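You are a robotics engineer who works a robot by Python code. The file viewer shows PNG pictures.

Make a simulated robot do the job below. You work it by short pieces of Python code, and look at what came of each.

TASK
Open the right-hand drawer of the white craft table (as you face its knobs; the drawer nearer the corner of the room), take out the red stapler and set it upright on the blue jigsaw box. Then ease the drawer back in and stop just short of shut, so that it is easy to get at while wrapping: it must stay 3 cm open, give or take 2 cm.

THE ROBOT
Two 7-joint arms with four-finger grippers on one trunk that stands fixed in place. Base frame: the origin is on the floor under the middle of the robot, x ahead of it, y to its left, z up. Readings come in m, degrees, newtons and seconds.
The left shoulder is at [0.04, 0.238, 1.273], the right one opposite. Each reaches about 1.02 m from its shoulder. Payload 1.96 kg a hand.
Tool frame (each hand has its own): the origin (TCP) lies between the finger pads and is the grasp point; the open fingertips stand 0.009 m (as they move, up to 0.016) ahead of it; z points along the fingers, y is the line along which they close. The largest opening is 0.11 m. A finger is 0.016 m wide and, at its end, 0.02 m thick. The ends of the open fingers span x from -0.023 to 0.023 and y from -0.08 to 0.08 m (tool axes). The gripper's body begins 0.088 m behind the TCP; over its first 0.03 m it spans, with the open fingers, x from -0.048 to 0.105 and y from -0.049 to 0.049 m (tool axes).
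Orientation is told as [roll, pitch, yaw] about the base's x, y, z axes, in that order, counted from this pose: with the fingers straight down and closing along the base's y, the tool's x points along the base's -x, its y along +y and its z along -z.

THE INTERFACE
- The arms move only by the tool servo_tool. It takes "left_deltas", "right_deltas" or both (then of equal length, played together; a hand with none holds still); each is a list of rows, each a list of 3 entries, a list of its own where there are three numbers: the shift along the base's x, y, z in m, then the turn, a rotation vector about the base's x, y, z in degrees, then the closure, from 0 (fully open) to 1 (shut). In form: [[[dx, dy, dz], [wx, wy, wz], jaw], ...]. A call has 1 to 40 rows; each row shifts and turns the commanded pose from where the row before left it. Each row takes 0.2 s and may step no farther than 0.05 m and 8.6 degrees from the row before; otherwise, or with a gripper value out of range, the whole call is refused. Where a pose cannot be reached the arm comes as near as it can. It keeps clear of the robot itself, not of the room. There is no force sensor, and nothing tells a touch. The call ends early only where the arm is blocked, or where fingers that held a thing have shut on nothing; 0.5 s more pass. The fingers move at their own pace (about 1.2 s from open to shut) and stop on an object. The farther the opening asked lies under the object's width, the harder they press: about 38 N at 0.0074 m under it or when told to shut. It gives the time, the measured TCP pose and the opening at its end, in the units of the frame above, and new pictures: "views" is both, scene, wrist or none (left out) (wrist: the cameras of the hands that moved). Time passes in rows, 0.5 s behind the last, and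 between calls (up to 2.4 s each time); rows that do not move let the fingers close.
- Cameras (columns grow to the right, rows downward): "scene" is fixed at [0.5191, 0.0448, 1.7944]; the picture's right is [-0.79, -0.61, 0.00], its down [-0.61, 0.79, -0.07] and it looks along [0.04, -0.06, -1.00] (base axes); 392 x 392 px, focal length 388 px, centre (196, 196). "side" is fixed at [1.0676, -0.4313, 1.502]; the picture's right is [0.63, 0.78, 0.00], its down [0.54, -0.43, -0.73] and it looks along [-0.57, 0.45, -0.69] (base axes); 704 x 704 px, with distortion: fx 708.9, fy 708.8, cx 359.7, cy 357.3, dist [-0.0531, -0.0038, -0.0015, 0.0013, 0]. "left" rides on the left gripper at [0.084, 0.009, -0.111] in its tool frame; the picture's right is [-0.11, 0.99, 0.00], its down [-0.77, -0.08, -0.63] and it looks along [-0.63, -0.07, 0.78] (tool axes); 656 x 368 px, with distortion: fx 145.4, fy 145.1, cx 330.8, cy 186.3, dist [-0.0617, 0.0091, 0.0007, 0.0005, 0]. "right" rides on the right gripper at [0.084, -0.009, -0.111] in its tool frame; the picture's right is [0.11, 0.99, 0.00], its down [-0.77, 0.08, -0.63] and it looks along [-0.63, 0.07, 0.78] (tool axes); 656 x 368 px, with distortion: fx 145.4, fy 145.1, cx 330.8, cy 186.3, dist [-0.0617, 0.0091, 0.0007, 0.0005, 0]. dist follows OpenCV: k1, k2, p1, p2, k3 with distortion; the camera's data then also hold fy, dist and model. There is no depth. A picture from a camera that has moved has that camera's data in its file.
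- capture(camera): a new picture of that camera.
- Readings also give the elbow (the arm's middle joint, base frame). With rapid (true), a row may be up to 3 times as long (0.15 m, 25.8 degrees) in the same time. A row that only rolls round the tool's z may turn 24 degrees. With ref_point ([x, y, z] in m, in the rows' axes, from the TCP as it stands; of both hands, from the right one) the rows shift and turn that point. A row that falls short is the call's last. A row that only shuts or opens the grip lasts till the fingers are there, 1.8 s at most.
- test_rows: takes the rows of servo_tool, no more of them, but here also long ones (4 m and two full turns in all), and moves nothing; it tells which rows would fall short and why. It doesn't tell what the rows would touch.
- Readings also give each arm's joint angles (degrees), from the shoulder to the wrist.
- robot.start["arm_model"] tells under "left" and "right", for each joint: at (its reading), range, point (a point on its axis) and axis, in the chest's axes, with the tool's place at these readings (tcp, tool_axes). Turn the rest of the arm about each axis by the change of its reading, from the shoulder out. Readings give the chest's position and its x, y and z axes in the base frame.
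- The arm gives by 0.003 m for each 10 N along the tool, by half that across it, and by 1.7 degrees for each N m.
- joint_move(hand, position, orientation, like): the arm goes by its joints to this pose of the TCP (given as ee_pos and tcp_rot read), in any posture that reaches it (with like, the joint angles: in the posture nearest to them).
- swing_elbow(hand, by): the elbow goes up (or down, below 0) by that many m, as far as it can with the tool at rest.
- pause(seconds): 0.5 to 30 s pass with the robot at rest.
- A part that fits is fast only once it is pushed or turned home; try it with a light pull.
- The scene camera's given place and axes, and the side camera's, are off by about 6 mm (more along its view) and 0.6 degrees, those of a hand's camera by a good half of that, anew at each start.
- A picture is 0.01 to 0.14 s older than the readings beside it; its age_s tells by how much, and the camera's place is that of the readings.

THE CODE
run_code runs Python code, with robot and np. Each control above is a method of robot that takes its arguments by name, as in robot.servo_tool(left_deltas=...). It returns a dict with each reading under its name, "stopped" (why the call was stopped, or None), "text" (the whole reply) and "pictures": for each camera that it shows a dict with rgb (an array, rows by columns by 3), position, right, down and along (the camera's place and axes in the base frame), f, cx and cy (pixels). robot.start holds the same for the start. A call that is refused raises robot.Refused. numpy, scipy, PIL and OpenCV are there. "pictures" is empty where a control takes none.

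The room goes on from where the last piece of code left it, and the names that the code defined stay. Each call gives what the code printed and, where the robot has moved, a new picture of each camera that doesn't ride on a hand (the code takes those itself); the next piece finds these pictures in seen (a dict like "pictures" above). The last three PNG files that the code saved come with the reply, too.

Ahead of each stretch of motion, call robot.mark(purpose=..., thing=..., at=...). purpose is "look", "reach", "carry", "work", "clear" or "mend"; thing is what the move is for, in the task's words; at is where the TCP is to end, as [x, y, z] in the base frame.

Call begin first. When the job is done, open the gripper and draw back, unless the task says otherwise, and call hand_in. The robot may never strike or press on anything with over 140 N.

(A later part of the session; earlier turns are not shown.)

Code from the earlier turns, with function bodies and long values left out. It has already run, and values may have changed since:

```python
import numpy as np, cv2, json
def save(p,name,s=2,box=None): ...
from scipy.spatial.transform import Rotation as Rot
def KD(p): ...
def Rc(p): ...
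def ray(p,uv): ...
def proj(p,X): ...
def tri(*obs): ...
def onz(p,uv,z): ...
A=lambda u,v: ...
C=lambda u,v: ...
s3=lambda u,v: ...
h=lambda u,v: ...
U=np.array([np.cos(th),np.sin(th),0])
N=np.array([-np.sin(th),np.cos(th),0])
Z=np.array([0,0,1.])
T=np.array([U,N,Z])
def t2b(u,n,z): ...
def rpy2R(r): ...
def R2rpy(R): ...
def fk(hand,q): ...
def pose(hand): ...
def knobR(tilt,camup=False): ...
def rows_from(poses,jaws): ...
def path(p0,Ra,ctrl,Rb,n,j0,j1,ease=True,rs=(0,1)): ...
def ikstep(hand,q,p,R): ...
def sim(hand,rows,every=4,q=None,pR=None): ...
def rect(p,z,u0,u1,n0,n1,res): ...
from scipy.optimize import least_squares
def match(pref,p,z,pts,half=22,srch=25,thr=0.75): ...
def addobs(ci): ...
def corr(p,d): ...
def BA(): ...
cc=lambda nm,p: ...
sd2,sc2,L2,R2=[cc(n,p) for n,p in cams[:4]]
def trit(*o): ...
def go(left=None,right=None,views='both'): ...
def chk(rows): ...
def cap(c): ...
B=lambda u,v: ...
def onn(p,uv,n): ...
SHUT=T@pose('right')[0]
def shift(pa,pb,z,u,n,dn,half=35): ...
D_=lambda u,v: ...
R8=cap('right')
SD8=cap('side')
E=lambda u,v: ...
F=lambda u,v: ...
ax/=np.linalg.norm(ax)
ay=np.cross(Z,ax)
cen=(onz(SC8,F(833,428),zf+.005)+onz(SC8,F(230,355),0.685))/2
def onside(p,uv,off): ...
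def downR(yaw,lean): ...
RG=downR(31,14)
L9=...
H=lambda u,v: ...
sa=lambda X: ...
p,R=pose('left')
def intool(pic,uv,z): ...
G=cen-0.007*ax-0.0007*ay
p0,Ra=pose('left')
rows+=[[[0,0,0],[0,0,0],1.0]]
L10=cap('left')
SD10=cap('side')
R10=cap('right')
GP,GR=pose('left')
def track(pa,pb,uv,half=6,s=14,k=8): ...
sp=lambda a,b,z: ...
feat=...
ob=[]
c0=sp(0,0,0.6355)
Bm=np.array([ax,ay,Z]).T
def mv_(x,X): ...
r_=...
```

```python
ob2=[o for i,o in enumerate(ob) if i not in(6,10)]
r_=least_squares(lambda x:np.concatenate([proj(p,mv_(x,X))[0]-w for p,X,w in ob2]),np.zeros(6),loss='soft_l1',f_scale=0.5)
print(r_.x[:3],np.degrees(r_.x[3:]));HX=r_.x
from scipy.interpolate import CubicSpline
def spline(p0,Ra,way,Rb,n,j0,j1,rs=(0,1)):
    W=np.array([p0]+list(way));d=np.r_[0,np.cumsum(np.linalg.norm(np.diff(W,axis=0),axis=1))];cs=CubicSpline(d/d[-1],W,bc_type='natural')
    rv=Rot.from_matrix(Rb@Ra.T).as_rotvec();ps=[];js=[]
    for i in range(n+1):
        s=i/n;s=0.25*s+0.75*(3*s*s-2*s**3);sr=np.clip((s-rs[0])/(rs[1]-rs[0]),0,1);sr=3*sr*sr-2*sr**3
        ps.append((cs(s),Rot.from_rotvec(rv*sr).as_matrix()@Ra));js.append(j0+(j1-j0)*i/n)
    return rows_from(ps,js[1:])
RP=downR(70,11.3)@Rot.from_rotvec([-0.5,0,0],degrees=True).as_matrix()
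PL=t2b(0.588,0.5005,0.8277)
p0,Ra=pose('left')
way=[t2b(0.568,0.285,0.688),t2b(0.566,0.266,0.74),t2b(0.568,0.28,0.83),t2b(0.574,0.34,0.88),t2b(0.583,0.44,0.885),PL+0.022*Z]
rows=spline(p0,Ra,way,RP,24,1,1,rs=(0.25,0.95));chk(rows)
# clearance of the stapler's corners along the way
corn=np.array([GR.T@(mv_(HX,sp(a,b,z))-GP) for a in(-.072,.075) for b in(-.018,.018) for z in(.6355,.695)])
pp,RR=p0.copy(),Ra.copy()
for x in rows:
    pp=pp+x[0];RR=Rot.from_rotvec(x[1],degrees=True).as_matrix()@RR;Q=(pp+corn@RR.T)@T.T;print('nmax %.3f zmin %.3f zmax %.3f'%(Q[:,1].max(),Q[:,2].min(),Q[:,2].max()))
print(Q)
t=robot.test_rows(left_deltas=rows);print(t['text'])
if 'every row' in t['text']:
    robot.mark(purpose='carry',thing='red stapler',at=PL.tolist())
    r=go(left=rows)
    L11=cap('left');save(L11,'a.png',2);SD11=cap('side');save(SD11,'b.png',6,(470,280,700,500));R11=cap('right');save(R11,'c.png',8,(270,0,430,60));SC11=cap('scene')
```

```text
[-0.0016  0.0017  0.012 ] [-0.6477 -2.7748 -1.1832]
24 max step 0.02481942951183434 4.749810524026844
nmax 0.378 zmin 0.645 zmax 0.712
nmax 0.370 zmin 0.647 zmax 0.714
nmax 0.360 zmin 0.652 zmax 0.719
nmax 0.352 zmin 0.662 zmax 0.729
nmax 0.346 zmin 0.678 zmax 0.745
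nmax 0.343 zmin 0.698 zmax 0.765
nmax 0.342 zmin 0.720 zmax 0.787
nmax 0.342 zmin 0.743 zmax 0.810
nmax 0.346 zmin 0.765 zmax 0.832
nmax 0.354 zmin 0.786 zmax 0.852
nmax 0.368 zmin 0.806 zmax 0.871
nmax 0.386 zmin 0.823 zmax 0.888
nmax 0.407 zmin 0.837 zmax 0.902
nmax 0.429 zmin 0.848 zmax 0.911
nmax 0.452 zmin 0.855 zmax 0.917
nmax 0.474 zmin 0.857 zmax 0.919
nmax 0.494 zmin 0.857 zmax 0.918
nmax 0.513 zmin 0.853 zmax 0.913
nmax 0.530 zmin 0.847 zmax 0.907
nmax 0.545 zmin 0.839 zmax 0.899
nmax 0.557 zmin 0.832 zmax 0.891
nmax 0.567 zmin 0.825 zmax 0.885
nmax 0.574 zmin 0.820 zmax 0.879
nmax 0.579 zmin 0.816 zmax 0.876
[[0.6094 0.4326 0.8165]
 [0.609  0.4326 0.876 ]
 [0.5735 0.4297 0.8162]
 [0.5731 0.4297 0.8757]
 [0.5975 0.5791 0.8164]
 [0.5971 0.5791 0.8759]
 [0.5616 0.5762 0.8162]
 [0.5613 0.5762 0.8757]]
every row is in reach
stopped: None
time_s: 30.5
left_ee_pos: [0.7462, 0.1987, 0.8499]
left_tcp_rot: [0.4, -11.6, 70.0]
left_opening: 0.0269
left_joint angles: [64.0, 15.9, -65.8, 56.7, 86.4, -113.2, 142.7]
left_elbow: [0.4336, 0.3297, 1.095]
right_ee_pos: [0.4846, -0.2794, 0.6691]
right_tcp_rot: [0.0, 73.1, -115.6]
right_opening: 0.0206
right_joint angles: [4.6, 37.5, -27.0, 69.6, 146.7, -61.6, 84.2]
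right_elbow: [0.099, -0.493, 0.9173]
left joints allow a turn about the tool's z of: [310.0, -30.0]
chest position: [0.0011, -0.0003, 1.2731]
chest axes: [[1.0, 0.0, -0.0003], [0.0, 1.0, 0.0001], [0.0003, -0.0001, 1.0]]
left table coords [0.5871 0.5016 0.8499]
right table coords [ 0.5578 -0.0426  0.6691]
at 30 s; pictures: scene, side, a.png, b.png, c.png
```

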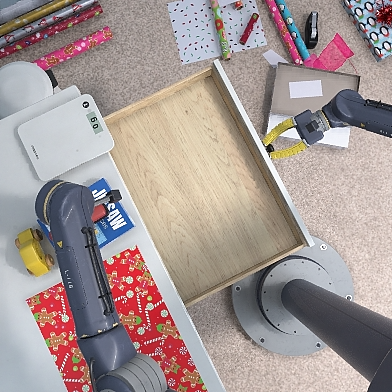

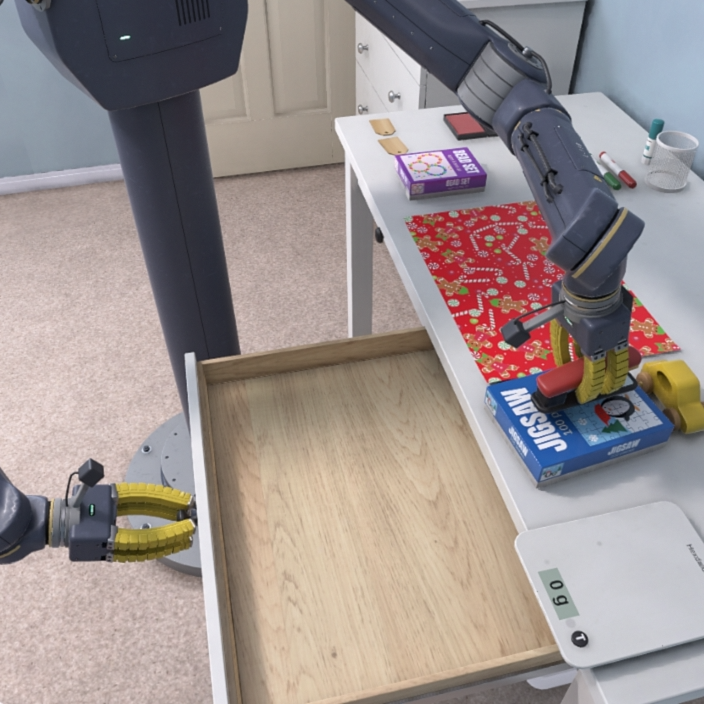

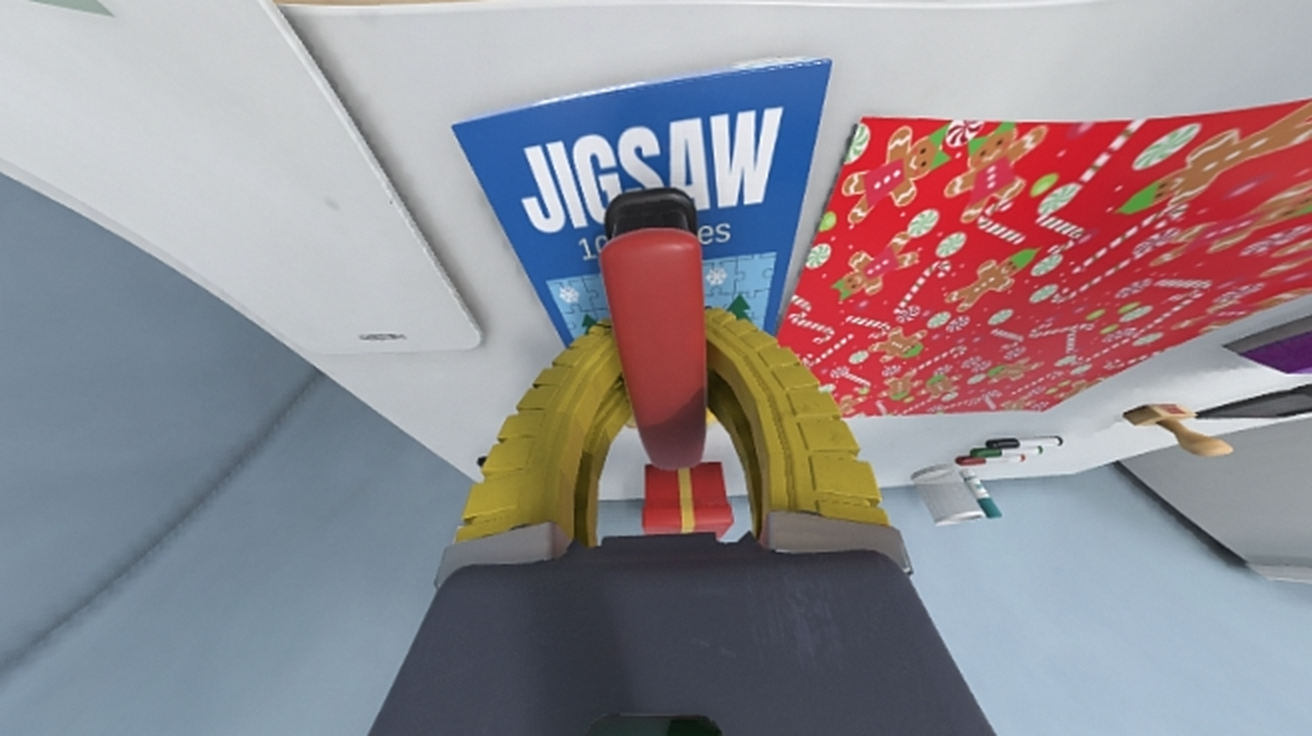

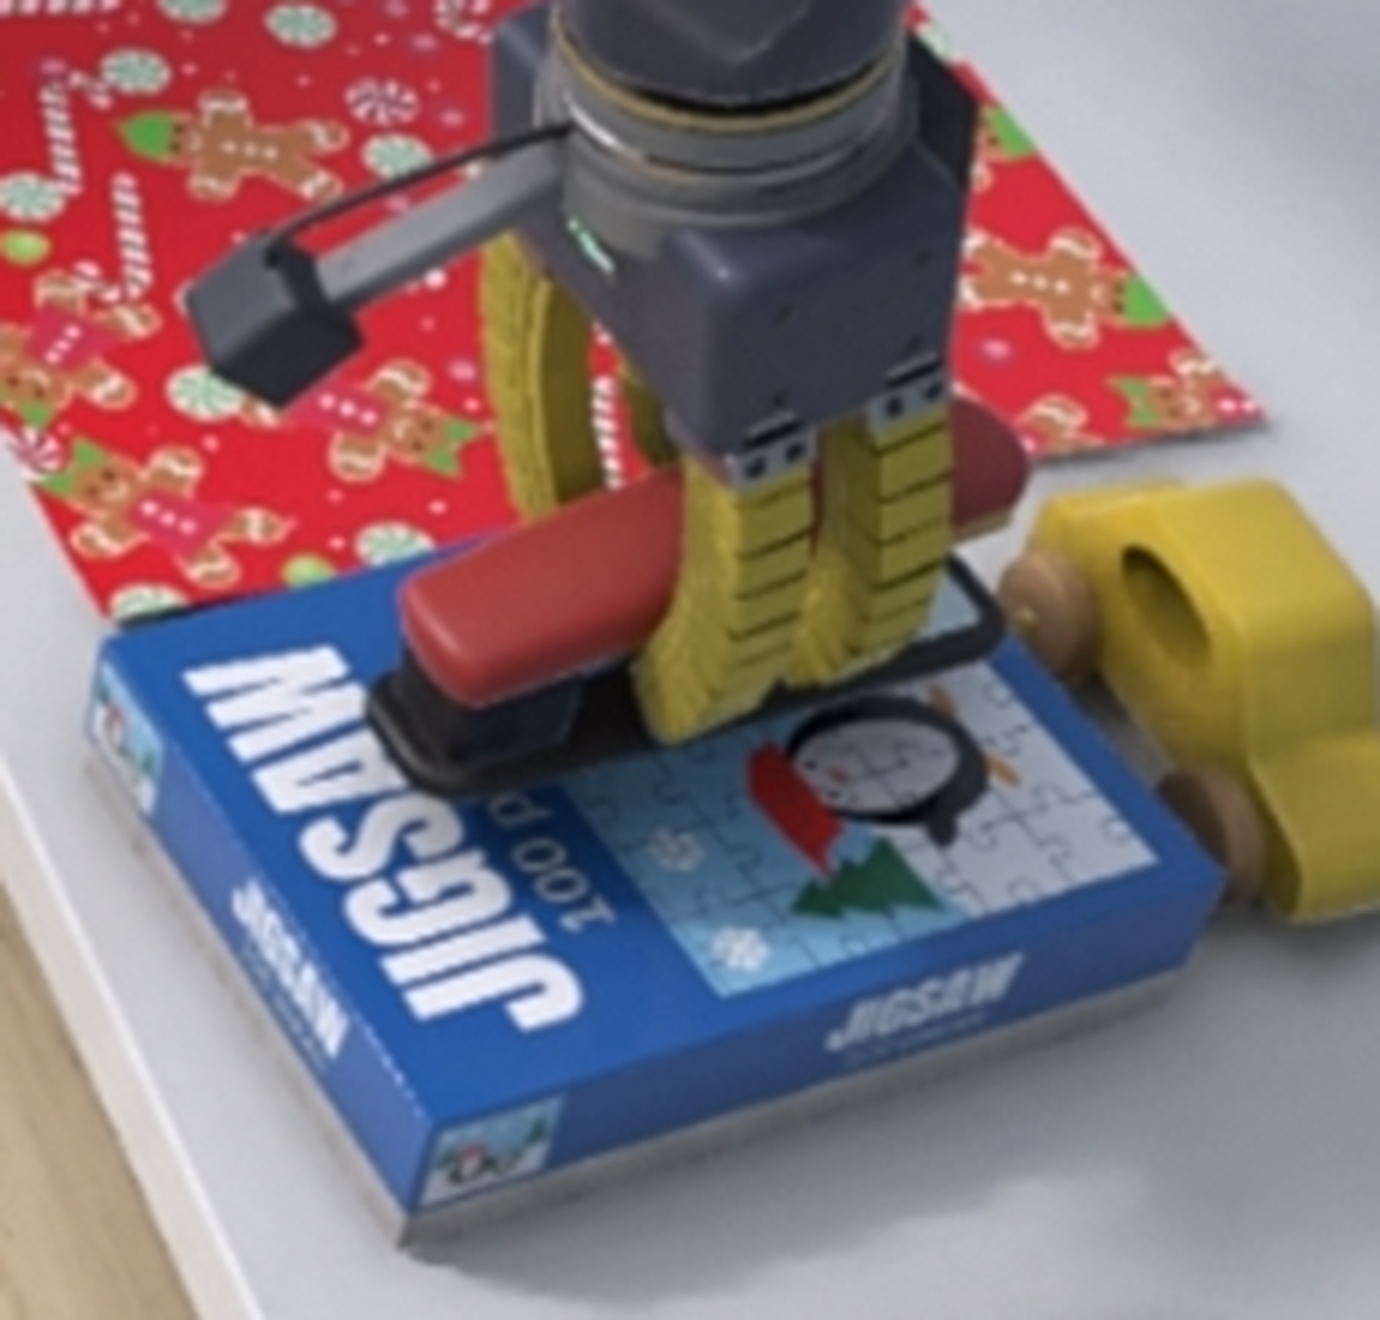

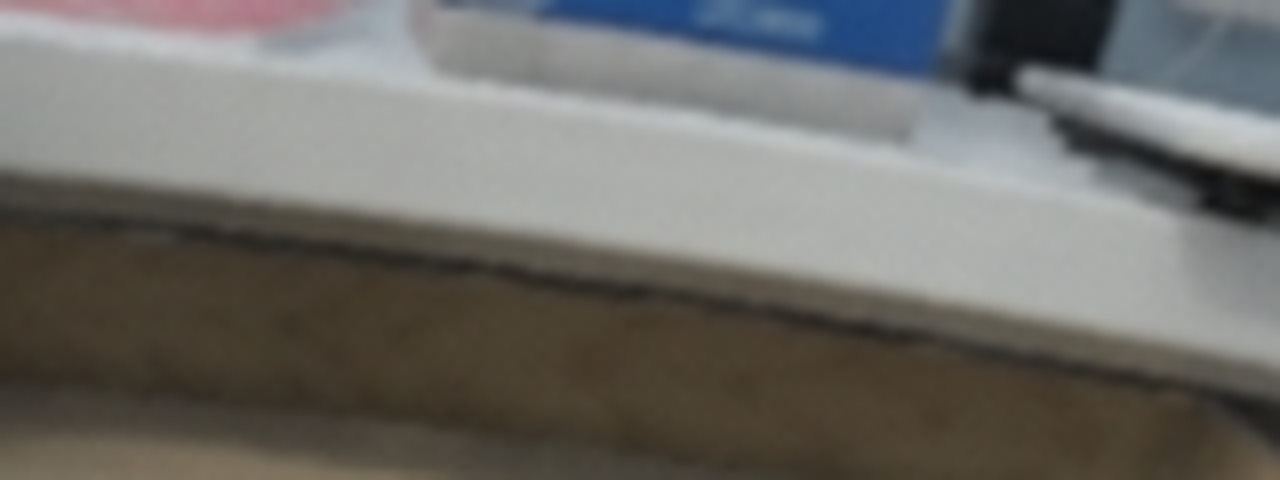

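```python
print(trit((L11,h(452,126)),(sd2,A(568,546))),trit((L11,h(832,59)),(sd2,A(352,226))))
I6=lambda u,v:(470+u/6,280+v/6)
print(trit((L11,h(546,280)),(SD11,I6(724,998))),trit((L11,h(569,294)),(SD11,I6(740,948))))
print(np.linalg.norm(onz(L11,h(452,126),.7945)-onz(L11,h(832,59),.7945)))
p,R=pose('left');Q=p+corn@R.T;print(Q@T.T);print((proj(SD11,Q)-[470,280])*6)
```

```text
(array([0.6712, 0.4131, 0.7946]), array([0.0022, 0.0022])) (array([0.526 , 0.3951, 0.7992]), array([0.0028, 0.0028]))
(array([0.6545, 0.4891, 0.7916]), array([0.0018, 0.0018])) (array([0.6428, 0.4989, 0.7921]), array([0.0015, 0.0015]))
0.14964349644201264
[[0.6085 0.4339 0.8163]
 [0.6081 0.4336 0.8758]
 [0.5726 0.431  0.816 ]
 [0.5722 0.4307 0.8755]
 [0.5967 0.5804 0.817 ]
 [0.5962 0.5801 0.8765]
 [0.5608 0.5775 0.8167]
 [0.5603 0.5772 0.8762]]
[[ 411.5802  814.1051]
 [ 459.0708  619.2507]
 [ 334.0908  699.3032]
 [ 376.6517  504.52  ]
 [ 998.1472  659.8208]
 [1069.4881  465.6278]
 [ 909.0582  553.1433]
 [ 974.547   359.3731]]
at 30 s; pictures: none, as the robot has not moved
```

```python
p0,Ra=pose('left');tgt=p0-0.023*Z
rows=path(p0,Ra,[tgt],Ra,6,1,1)+[[[0,0,0],[0,0,0],1.0]]
r=go(left=rows,views='none')
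SD12=cap('side');save(SD12,'a.png',6,(470,280,700,500))
if not r['stopped']:
    p1,Ra=pose('left');end=p1-0.15*Ra[:,2]
    robot.mark(purpose='clear',thing='red stapler',at=end.tolist())
    r=go(left=[[[0,0,0],[0,0,0],0.35]],views='none')
    L13=cap('left');save(L13,'b.png',2);SD13=cap('side');save(SD13,'c.png',6,(470,280,700,500))
```

```text
stopped: None
time_s: 32.0
left_ee_pos: [0.7458, 0.1973, 0.8286]
left_tcp_rot: [0.5, -11.6, 70.0]
left_opening: 0.0269
left_joint angles: [62.8, 15.0, -66.0, 54.3, 83.9, -110.1, 140.3]
left_elbow: [0.4319, 0.3229, 1.0875]
right_ee_pos: [0.4845, -0.2795, 0.669]
right_tcp_rot: [0.0, 73.1, -115.6]
right_opening: 0.0206
right_joint angles: [4.6, 37.5, -27.0, 69.6, 146.7, -61.6, 84.2]
right_elbow: [0.099, -0.493, 0.9173]
left joints allow a turn about the tool's z of: [310.0, -30.0]
chest position: [0.0011, -0.0002, 1.2731]
chest axes: [[1.0, 0.0, -0.0004], [0.0, 1.0, 0.0], [0.0004, 0.0, 1.0]]
left table coords [0.5873 0.5002 0.8286]
right table coords [ 0.5577 -0.0427  0.669 ]
stopped: None
time_s: 33.4
left_ee_pos: [0.7471, 0.1961, 0.8278]
left_tcp_rot: [0.1, -11.4, 70.0]
left_opening: 0.0722
left_joint angles: [62.7, 15.1, -65.9, 54.6, 83.8, -109.9, 140.4]
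left_elbow: [0.4312, 0.3272, 1.0851]
right_ee_pos: [0.4845, -0.2795, 0.669]
right_tcp_rot: [0.0, 73.1, -115.6]
right_opening: 0.0206
right_joint angles: [4.6, 37.5, -27.0, 69.6, 146.7, -61.6, 84.2]
right_elbow: [0.099, -0.493, 0.9173]
left joints allow a turn about the tool's z of: [310.0, -30.0]
chest position: [0.001, -0.0003, 1.2731]
chest axes: [[1.0, 0.0, -0.0003], [0.0, 1.0, 0.0], [0.0003, 0.0, 1.0]]
left table coords [0.589  0.4997 0.8278]
right table coords [ 0.5577 -0.0427  0.669 ]
at 33 s; pictures: scene, side, a.png, b.png, c.png
```

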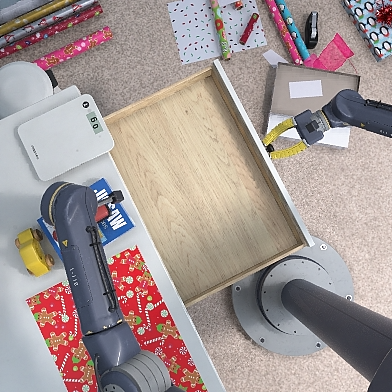

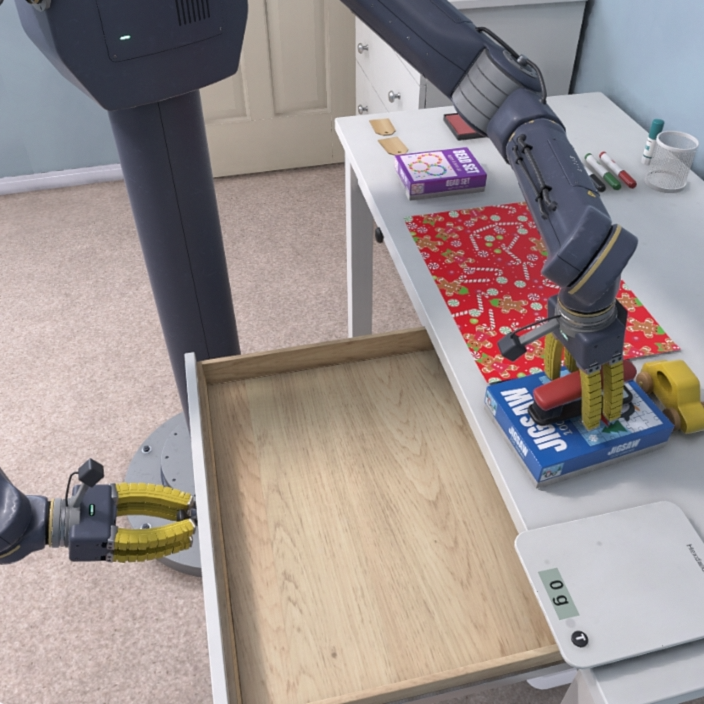

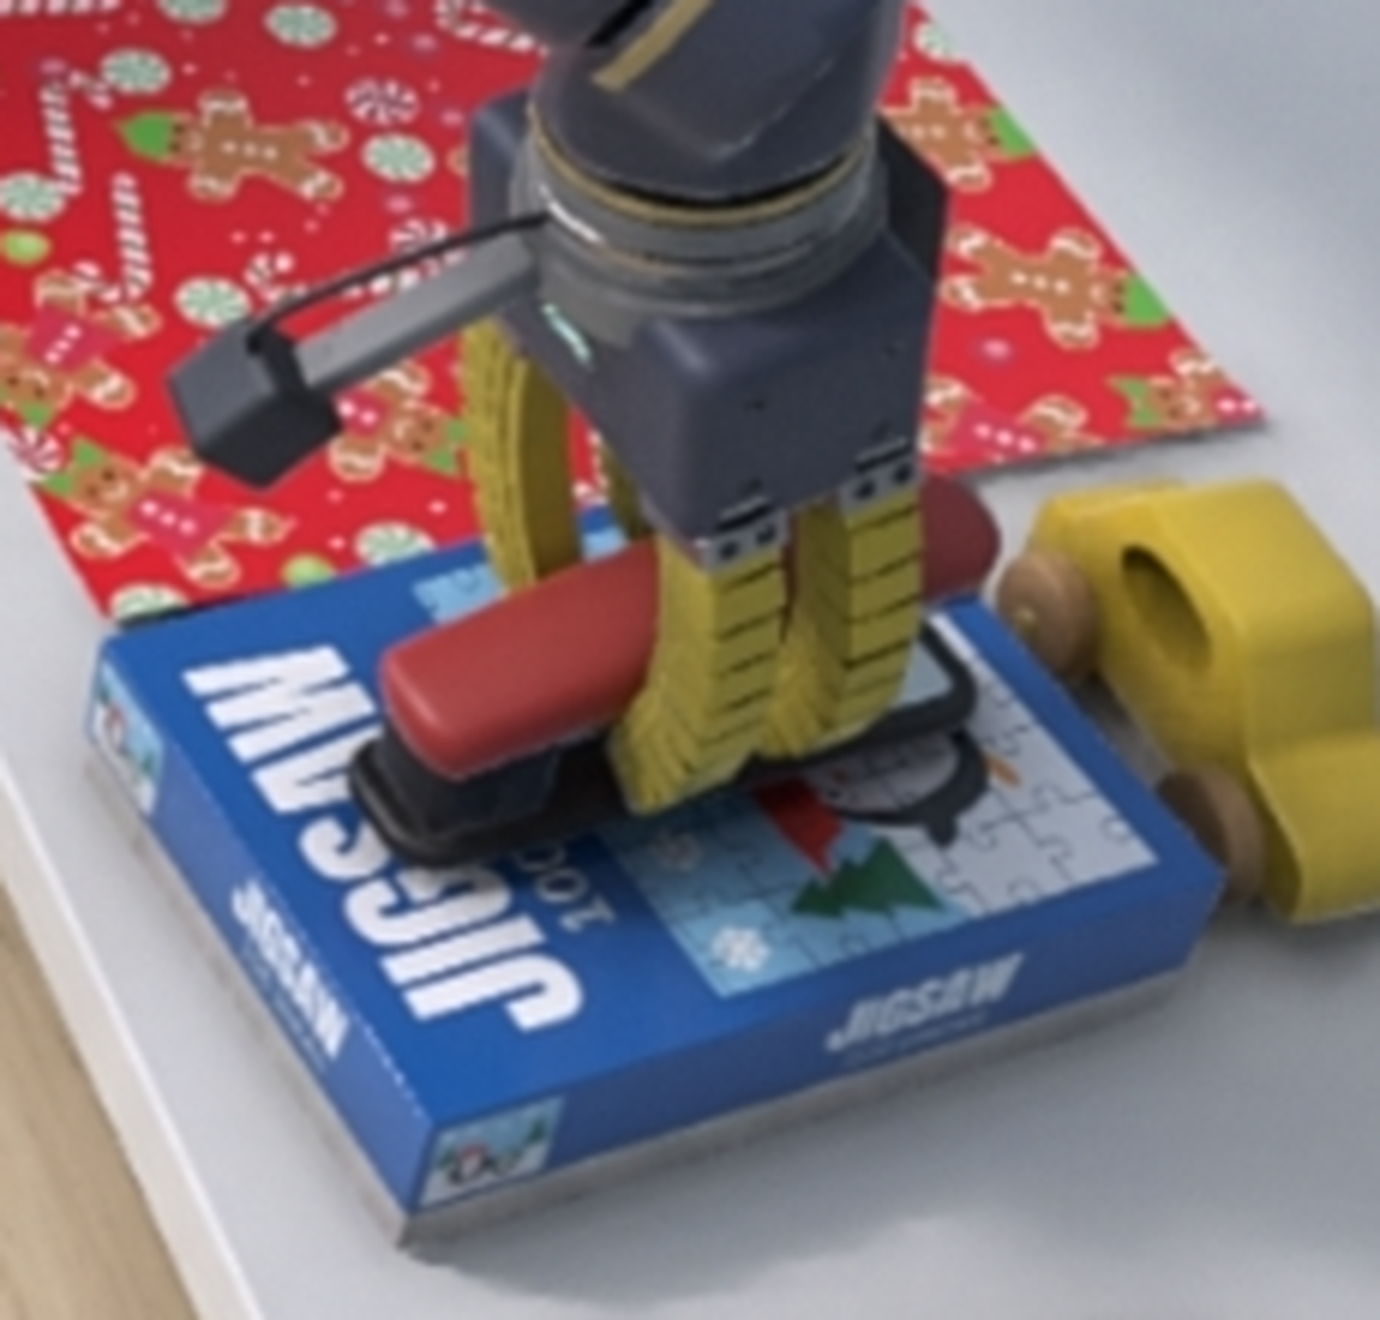

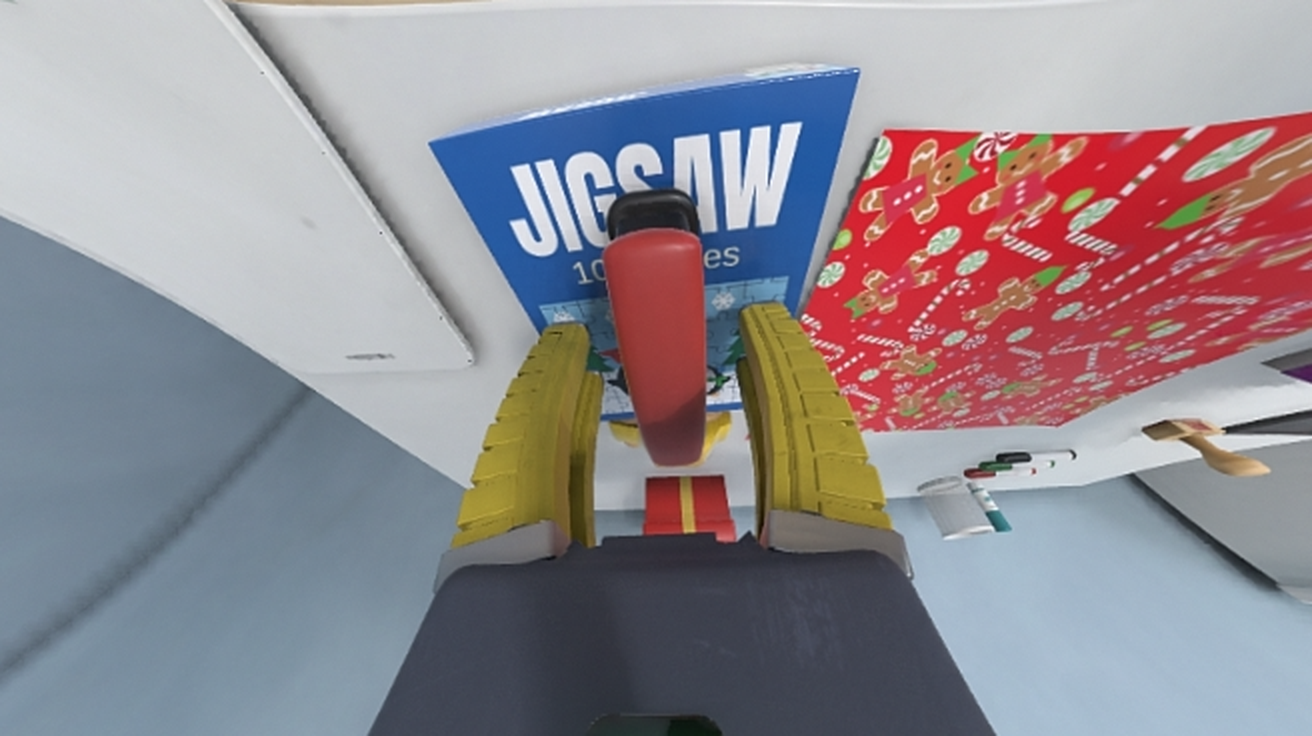

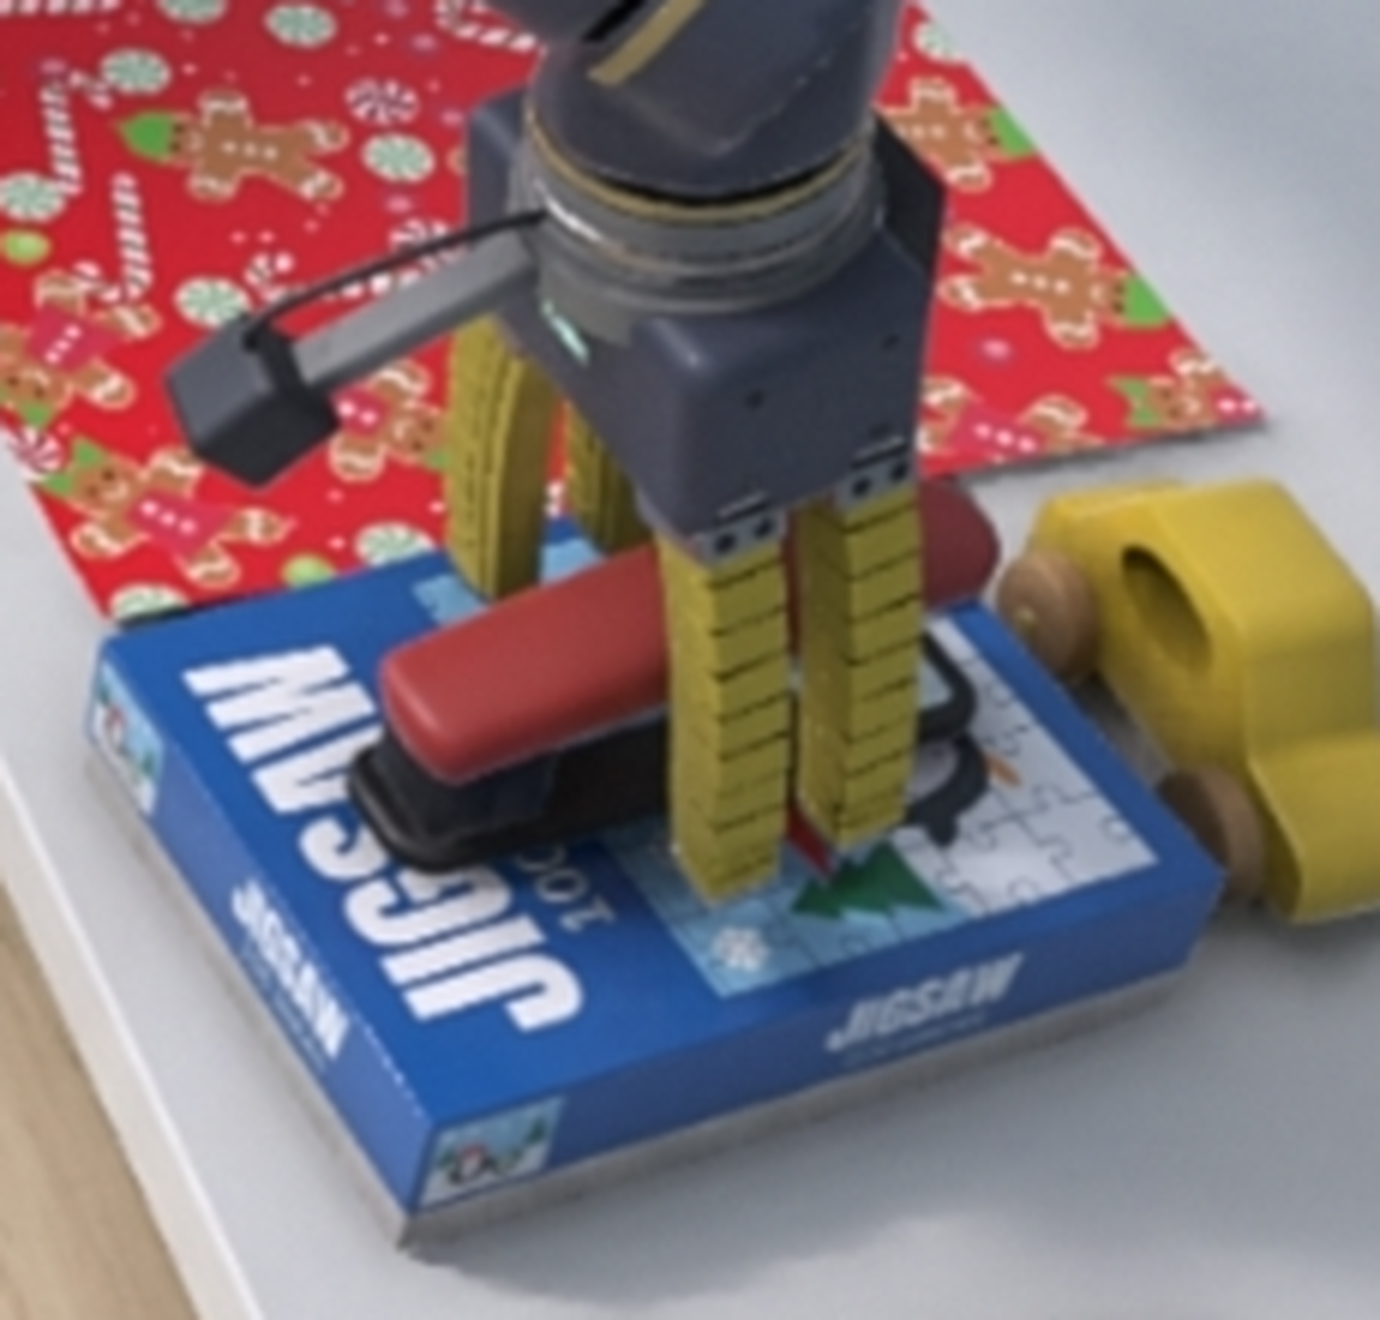

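```python
p0,Ra=pose('left');end=t2b(0.43,0.53,0.98)
rows=path(p0,Ra,[p0+0.1*Z,p0+0.16*Z,end],downR(45,6),12,0.35,0.0,rs=(0.4,1));chk(rows)
t=robot.test_rows(left_deltas=rows);print(t['text'])
assert 'every row' in t['text']
robot.mark(purpose='clear',thing='red stapler',at=end.tolist())
r=go(left=rows,views='none')
p0,Ra=pose('right');dn=SHUT[1]-0.03-(T@p0)[1];print(SHUT,dn)
tgt=p0+dn*N+0.001*U
rows=path(p0,Ra,[tgt],Ra,28,1,1);chk(rows)
t=robot.test_rows(right_deltas=rows);print(t['text'])
if 'every row' in t['text'] and not r['stopped']:
    robot.mark(purpose='work',thing='right-hand drawer',at=tgt.tolist())
    r=go(right=rows)
    R14=cap('right');save(R14,'a.png',2);save(R14,'b.png',10,(270,110,400,220));SD14=cap('side');save(SD14,'c.png',4,(400,330,704,620))
```

```text
12 max step 0.029294920043375517 4.675806411629521
every row is in reach
stopped: None
time_s: 36.8
left_ee_pos: [0.6142, 0.2936, 0.9784]
left_tcp_rot: [0.4, -5.9, 45.3]
left_opening: 0.1097
left_joint angles: [64.3, 42.2, -61.2, 99.1, 114.5, -131.0, 141.8]
left_elbow: [0.3593, 0.5124, 1.1387]
right_ee_pos: [0.4846, -0.2793, 0.6673]
right_tcp_rot: [0.0, 73.0, -115.6]
right_opening: 0.0206
right_joint angles: [4.6, 37.6, -27.0, 69.6, 146.7, -61.7, 84.2]
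right_elbow: [0.099, -0.493, 0.9173]
left joints allow a turn about the tool's z of: [330.0, -30.0]
chest position: [0.001, -0.0003, 1.2731]
chest axes: [[1.0, 0.0, -0.0003], [0.0, 1.0, 0.0001], [0.0003, -0.0001, 1.0]]
left table coords [0.427  0.5302 0.9784]
right table coords [ 0.5577 -0.0425  0.6673]
[0.5597 0.3907 0.6675] 0.40319852531628797
28 max step 0.01905611136118428 0.0
every row is in reach
stopped: None
time_s: 42.8
left_ee_pos: [0.6143, 0.2933, 0.9786]
left_tcp_rot: [0.4, -5.9, 45.3]
left_opening: 0.1097
left_joint angles: [64.4, 42.2, -61.3, 99.1, 114.4, -131.0, 141.8]
left_elbow: [0.3593, 0.5124, 1.1387]
right_ee_pos: [0.6581, 0.0793, 0.6678]
right_tcp_rot: [0.2, 72.8, -115.5]
right_opening: 0.0219
right_joint angles: [30.2, 1.6, -38.0, 40.5, 125.3, -43.8, 83.9]
right_elbow: [0.2852, -0.2304, 0.9051]
right joints allow a turn about the tool's z of: [100.0, -260.0]
chest position: [0.0009, -0.0003, 1.2731]
chest axes: [[1.0, 0.0, -0.0002], [0.0, 1.0, 0.0001], [0.0002, -0.0001, 1.0]]
left table coords [0.4273 0.5299 0.9786]
right table coords [0.5592 0.3559 0.6678]
at 43 s; pictures: scene, side, a.png, b.png, c.png
```

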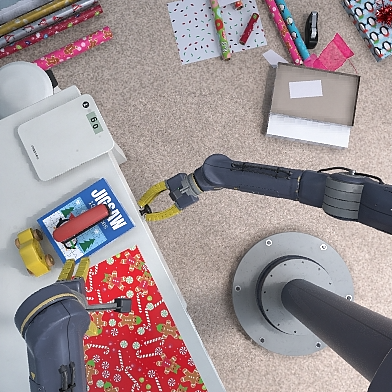

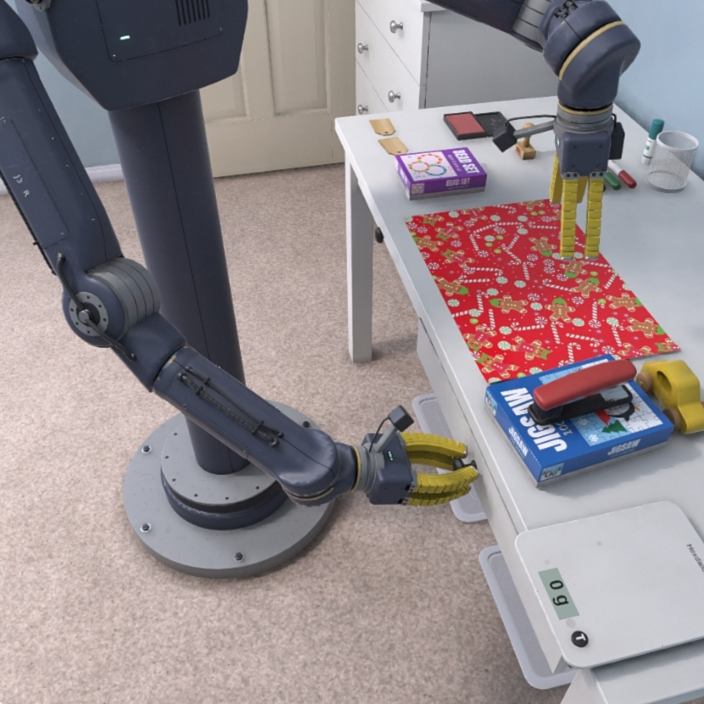

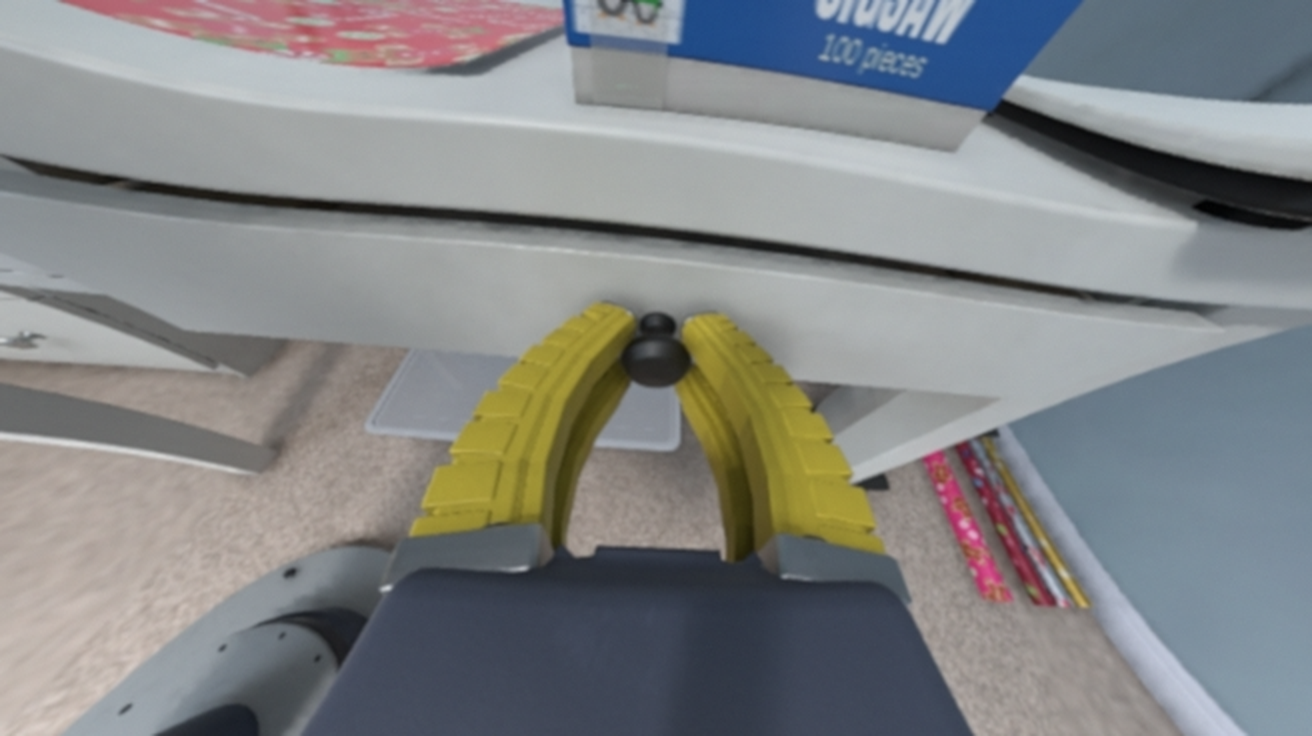

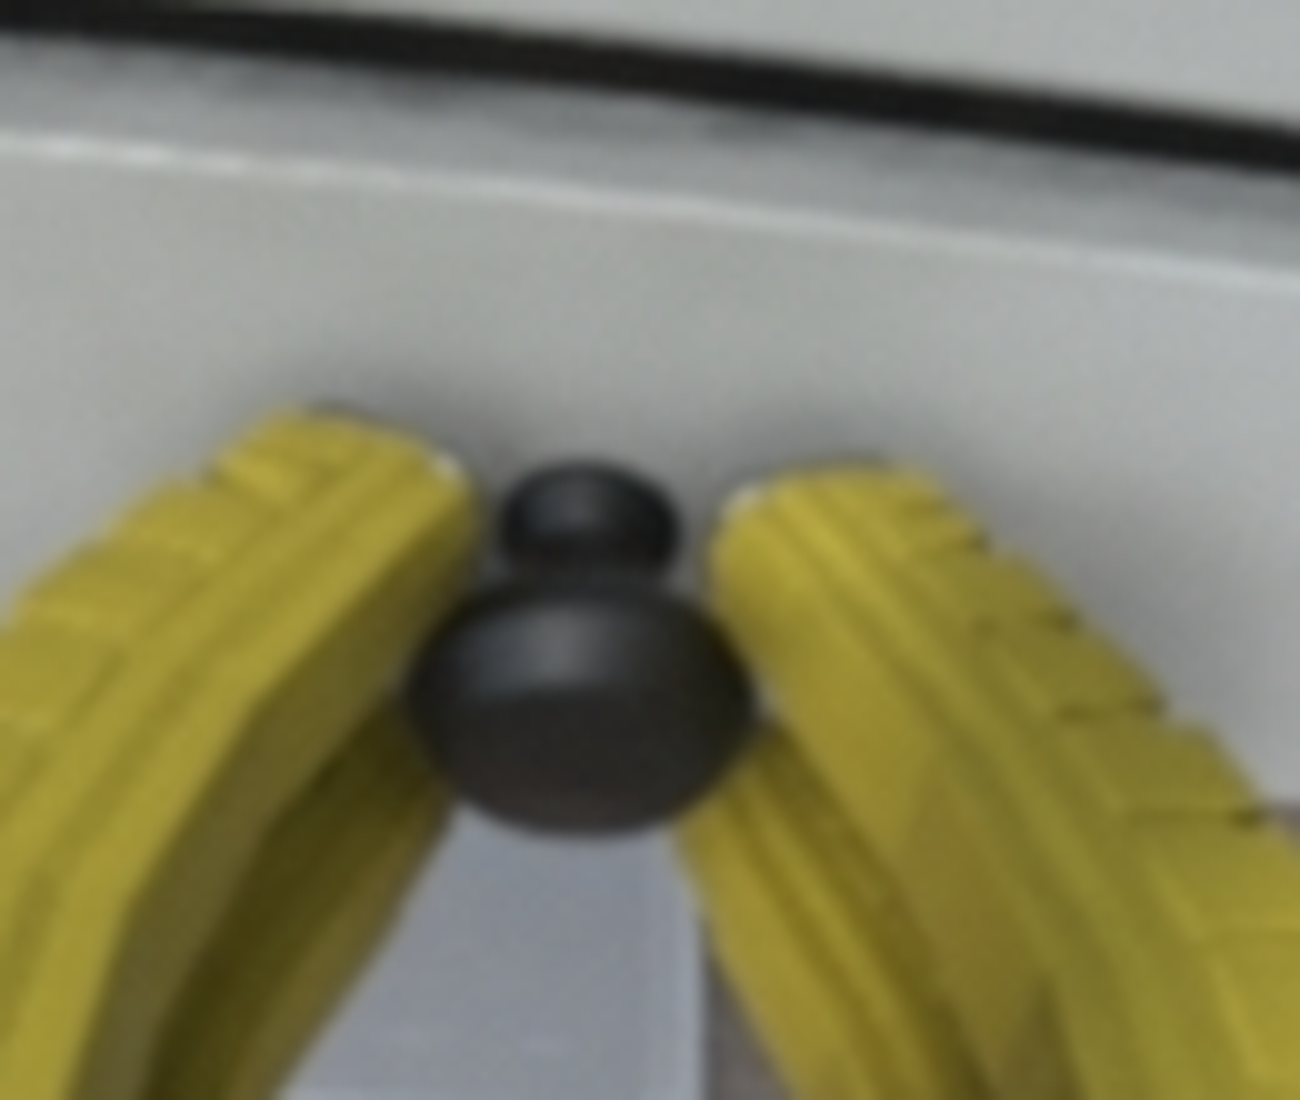

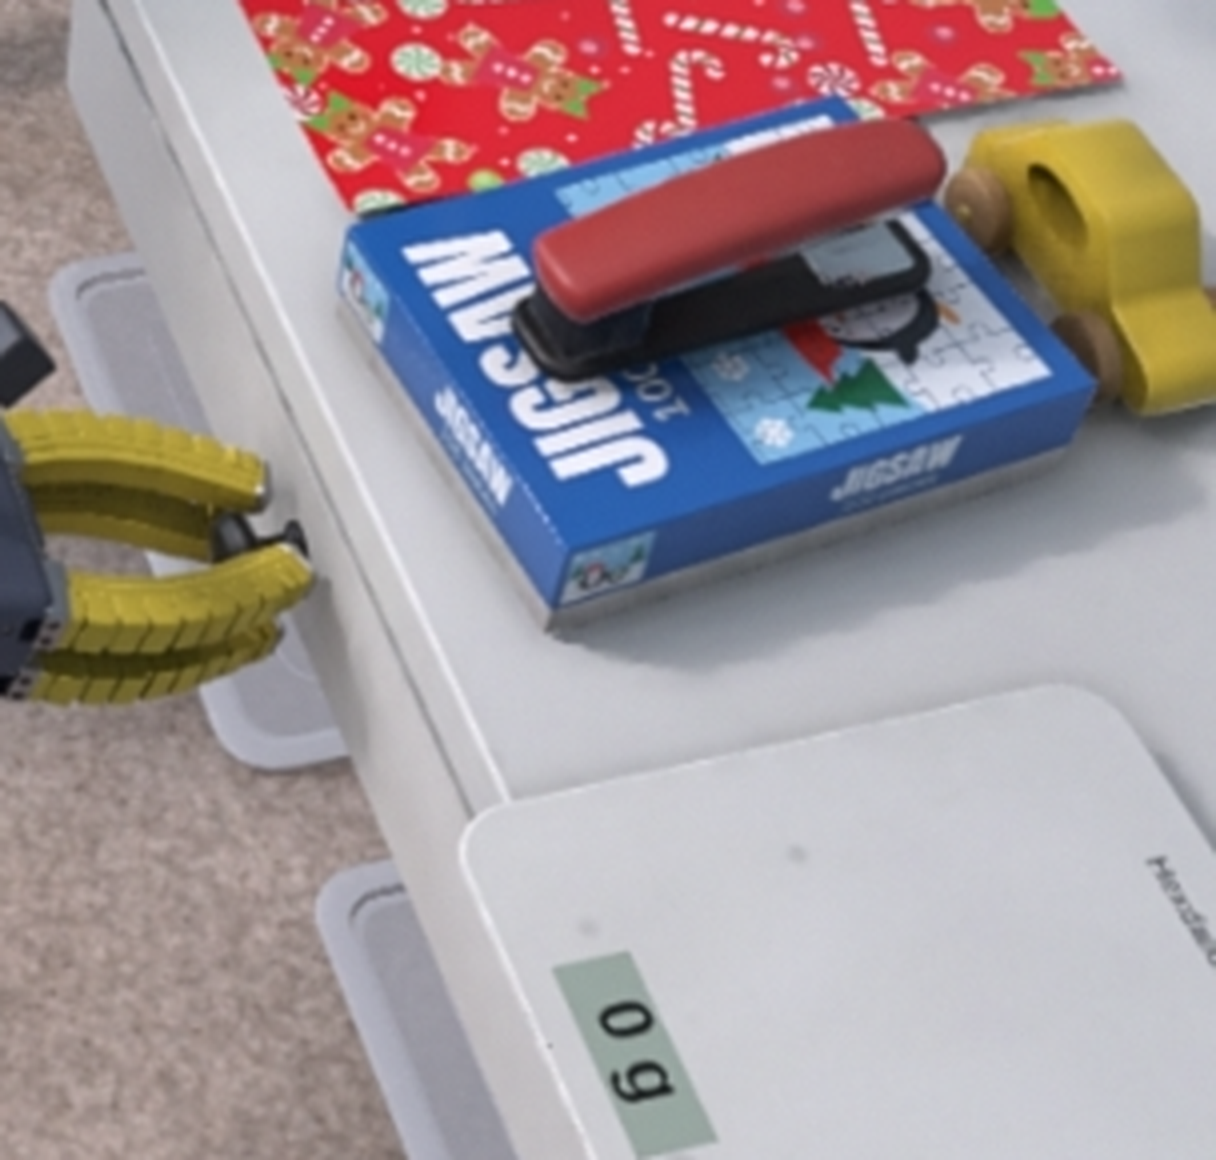

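```python
p0,Ra=pose('right');end=p0-0.16*N+0.07*Z
rows=[[[0,0,0],[0,0,0],0.4]]+path(p0,Ra,[p0-0.08*Ra[:,2],end],Ra,10,0.4,0.0);chk(rows)
t=robot.test_rows(right_deltas=rows);print(t['text'])
assert 'every row' in t['text']
robot.mark(purpose='clear',thing='knob of the right-hand drawer',at=end.tolist())
r=go(right=rows)
R15=cap('right');save(R15,'a.png',2);SD15=cap('side');save(SD15,'c.png',4,(400,330,704,620));SC15=cap('scene');save(SC15,'b.png',8,(0,150,190,290))
```

```text
11 max step 0.023184521351050164 0.0
every row is in reach
stopped: None
time_s: 46.2
left_ee_pos: [0.6141, 0.2933, 0.9787]
left_tcp_rot: [0.4, -5.9, 45.3]
left_opening: 0.1097
left_joint angles: [64.3, 42.2, -61.3, 99.1, 114.4, -131.0, 141.8]
left_elbow: [0.3593, 0.5124, 1.1387]
right_ee_pos: [0.5878, -0.0603, 0.7383]
right_tcp_rot: [-0.2, 73.0, -115.6]
right_opening: 0.1095
right_joint angles: [21.4, 27.6, -46.0, 78.7, 122.1, -35.5, 103.1]
right_elbow: [0.2053, -0.4182, 0.9049]
right joints allow a turn about the tool's z of: [100.0, -290.0]
chest position: [0.0007, -0.0002, 1.2731]
chest axes: [[1.0, 0.0, 0.0], [0.0, 1.0, 0.0], [0.0, 0.0, 1.0]]
left table coords [0.4271 0.5299 0.9787]
right table coords [0.5562 0.1996 0.7383]
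at 46 s; pictures: scene, side, a.png, c.png, b.png
```

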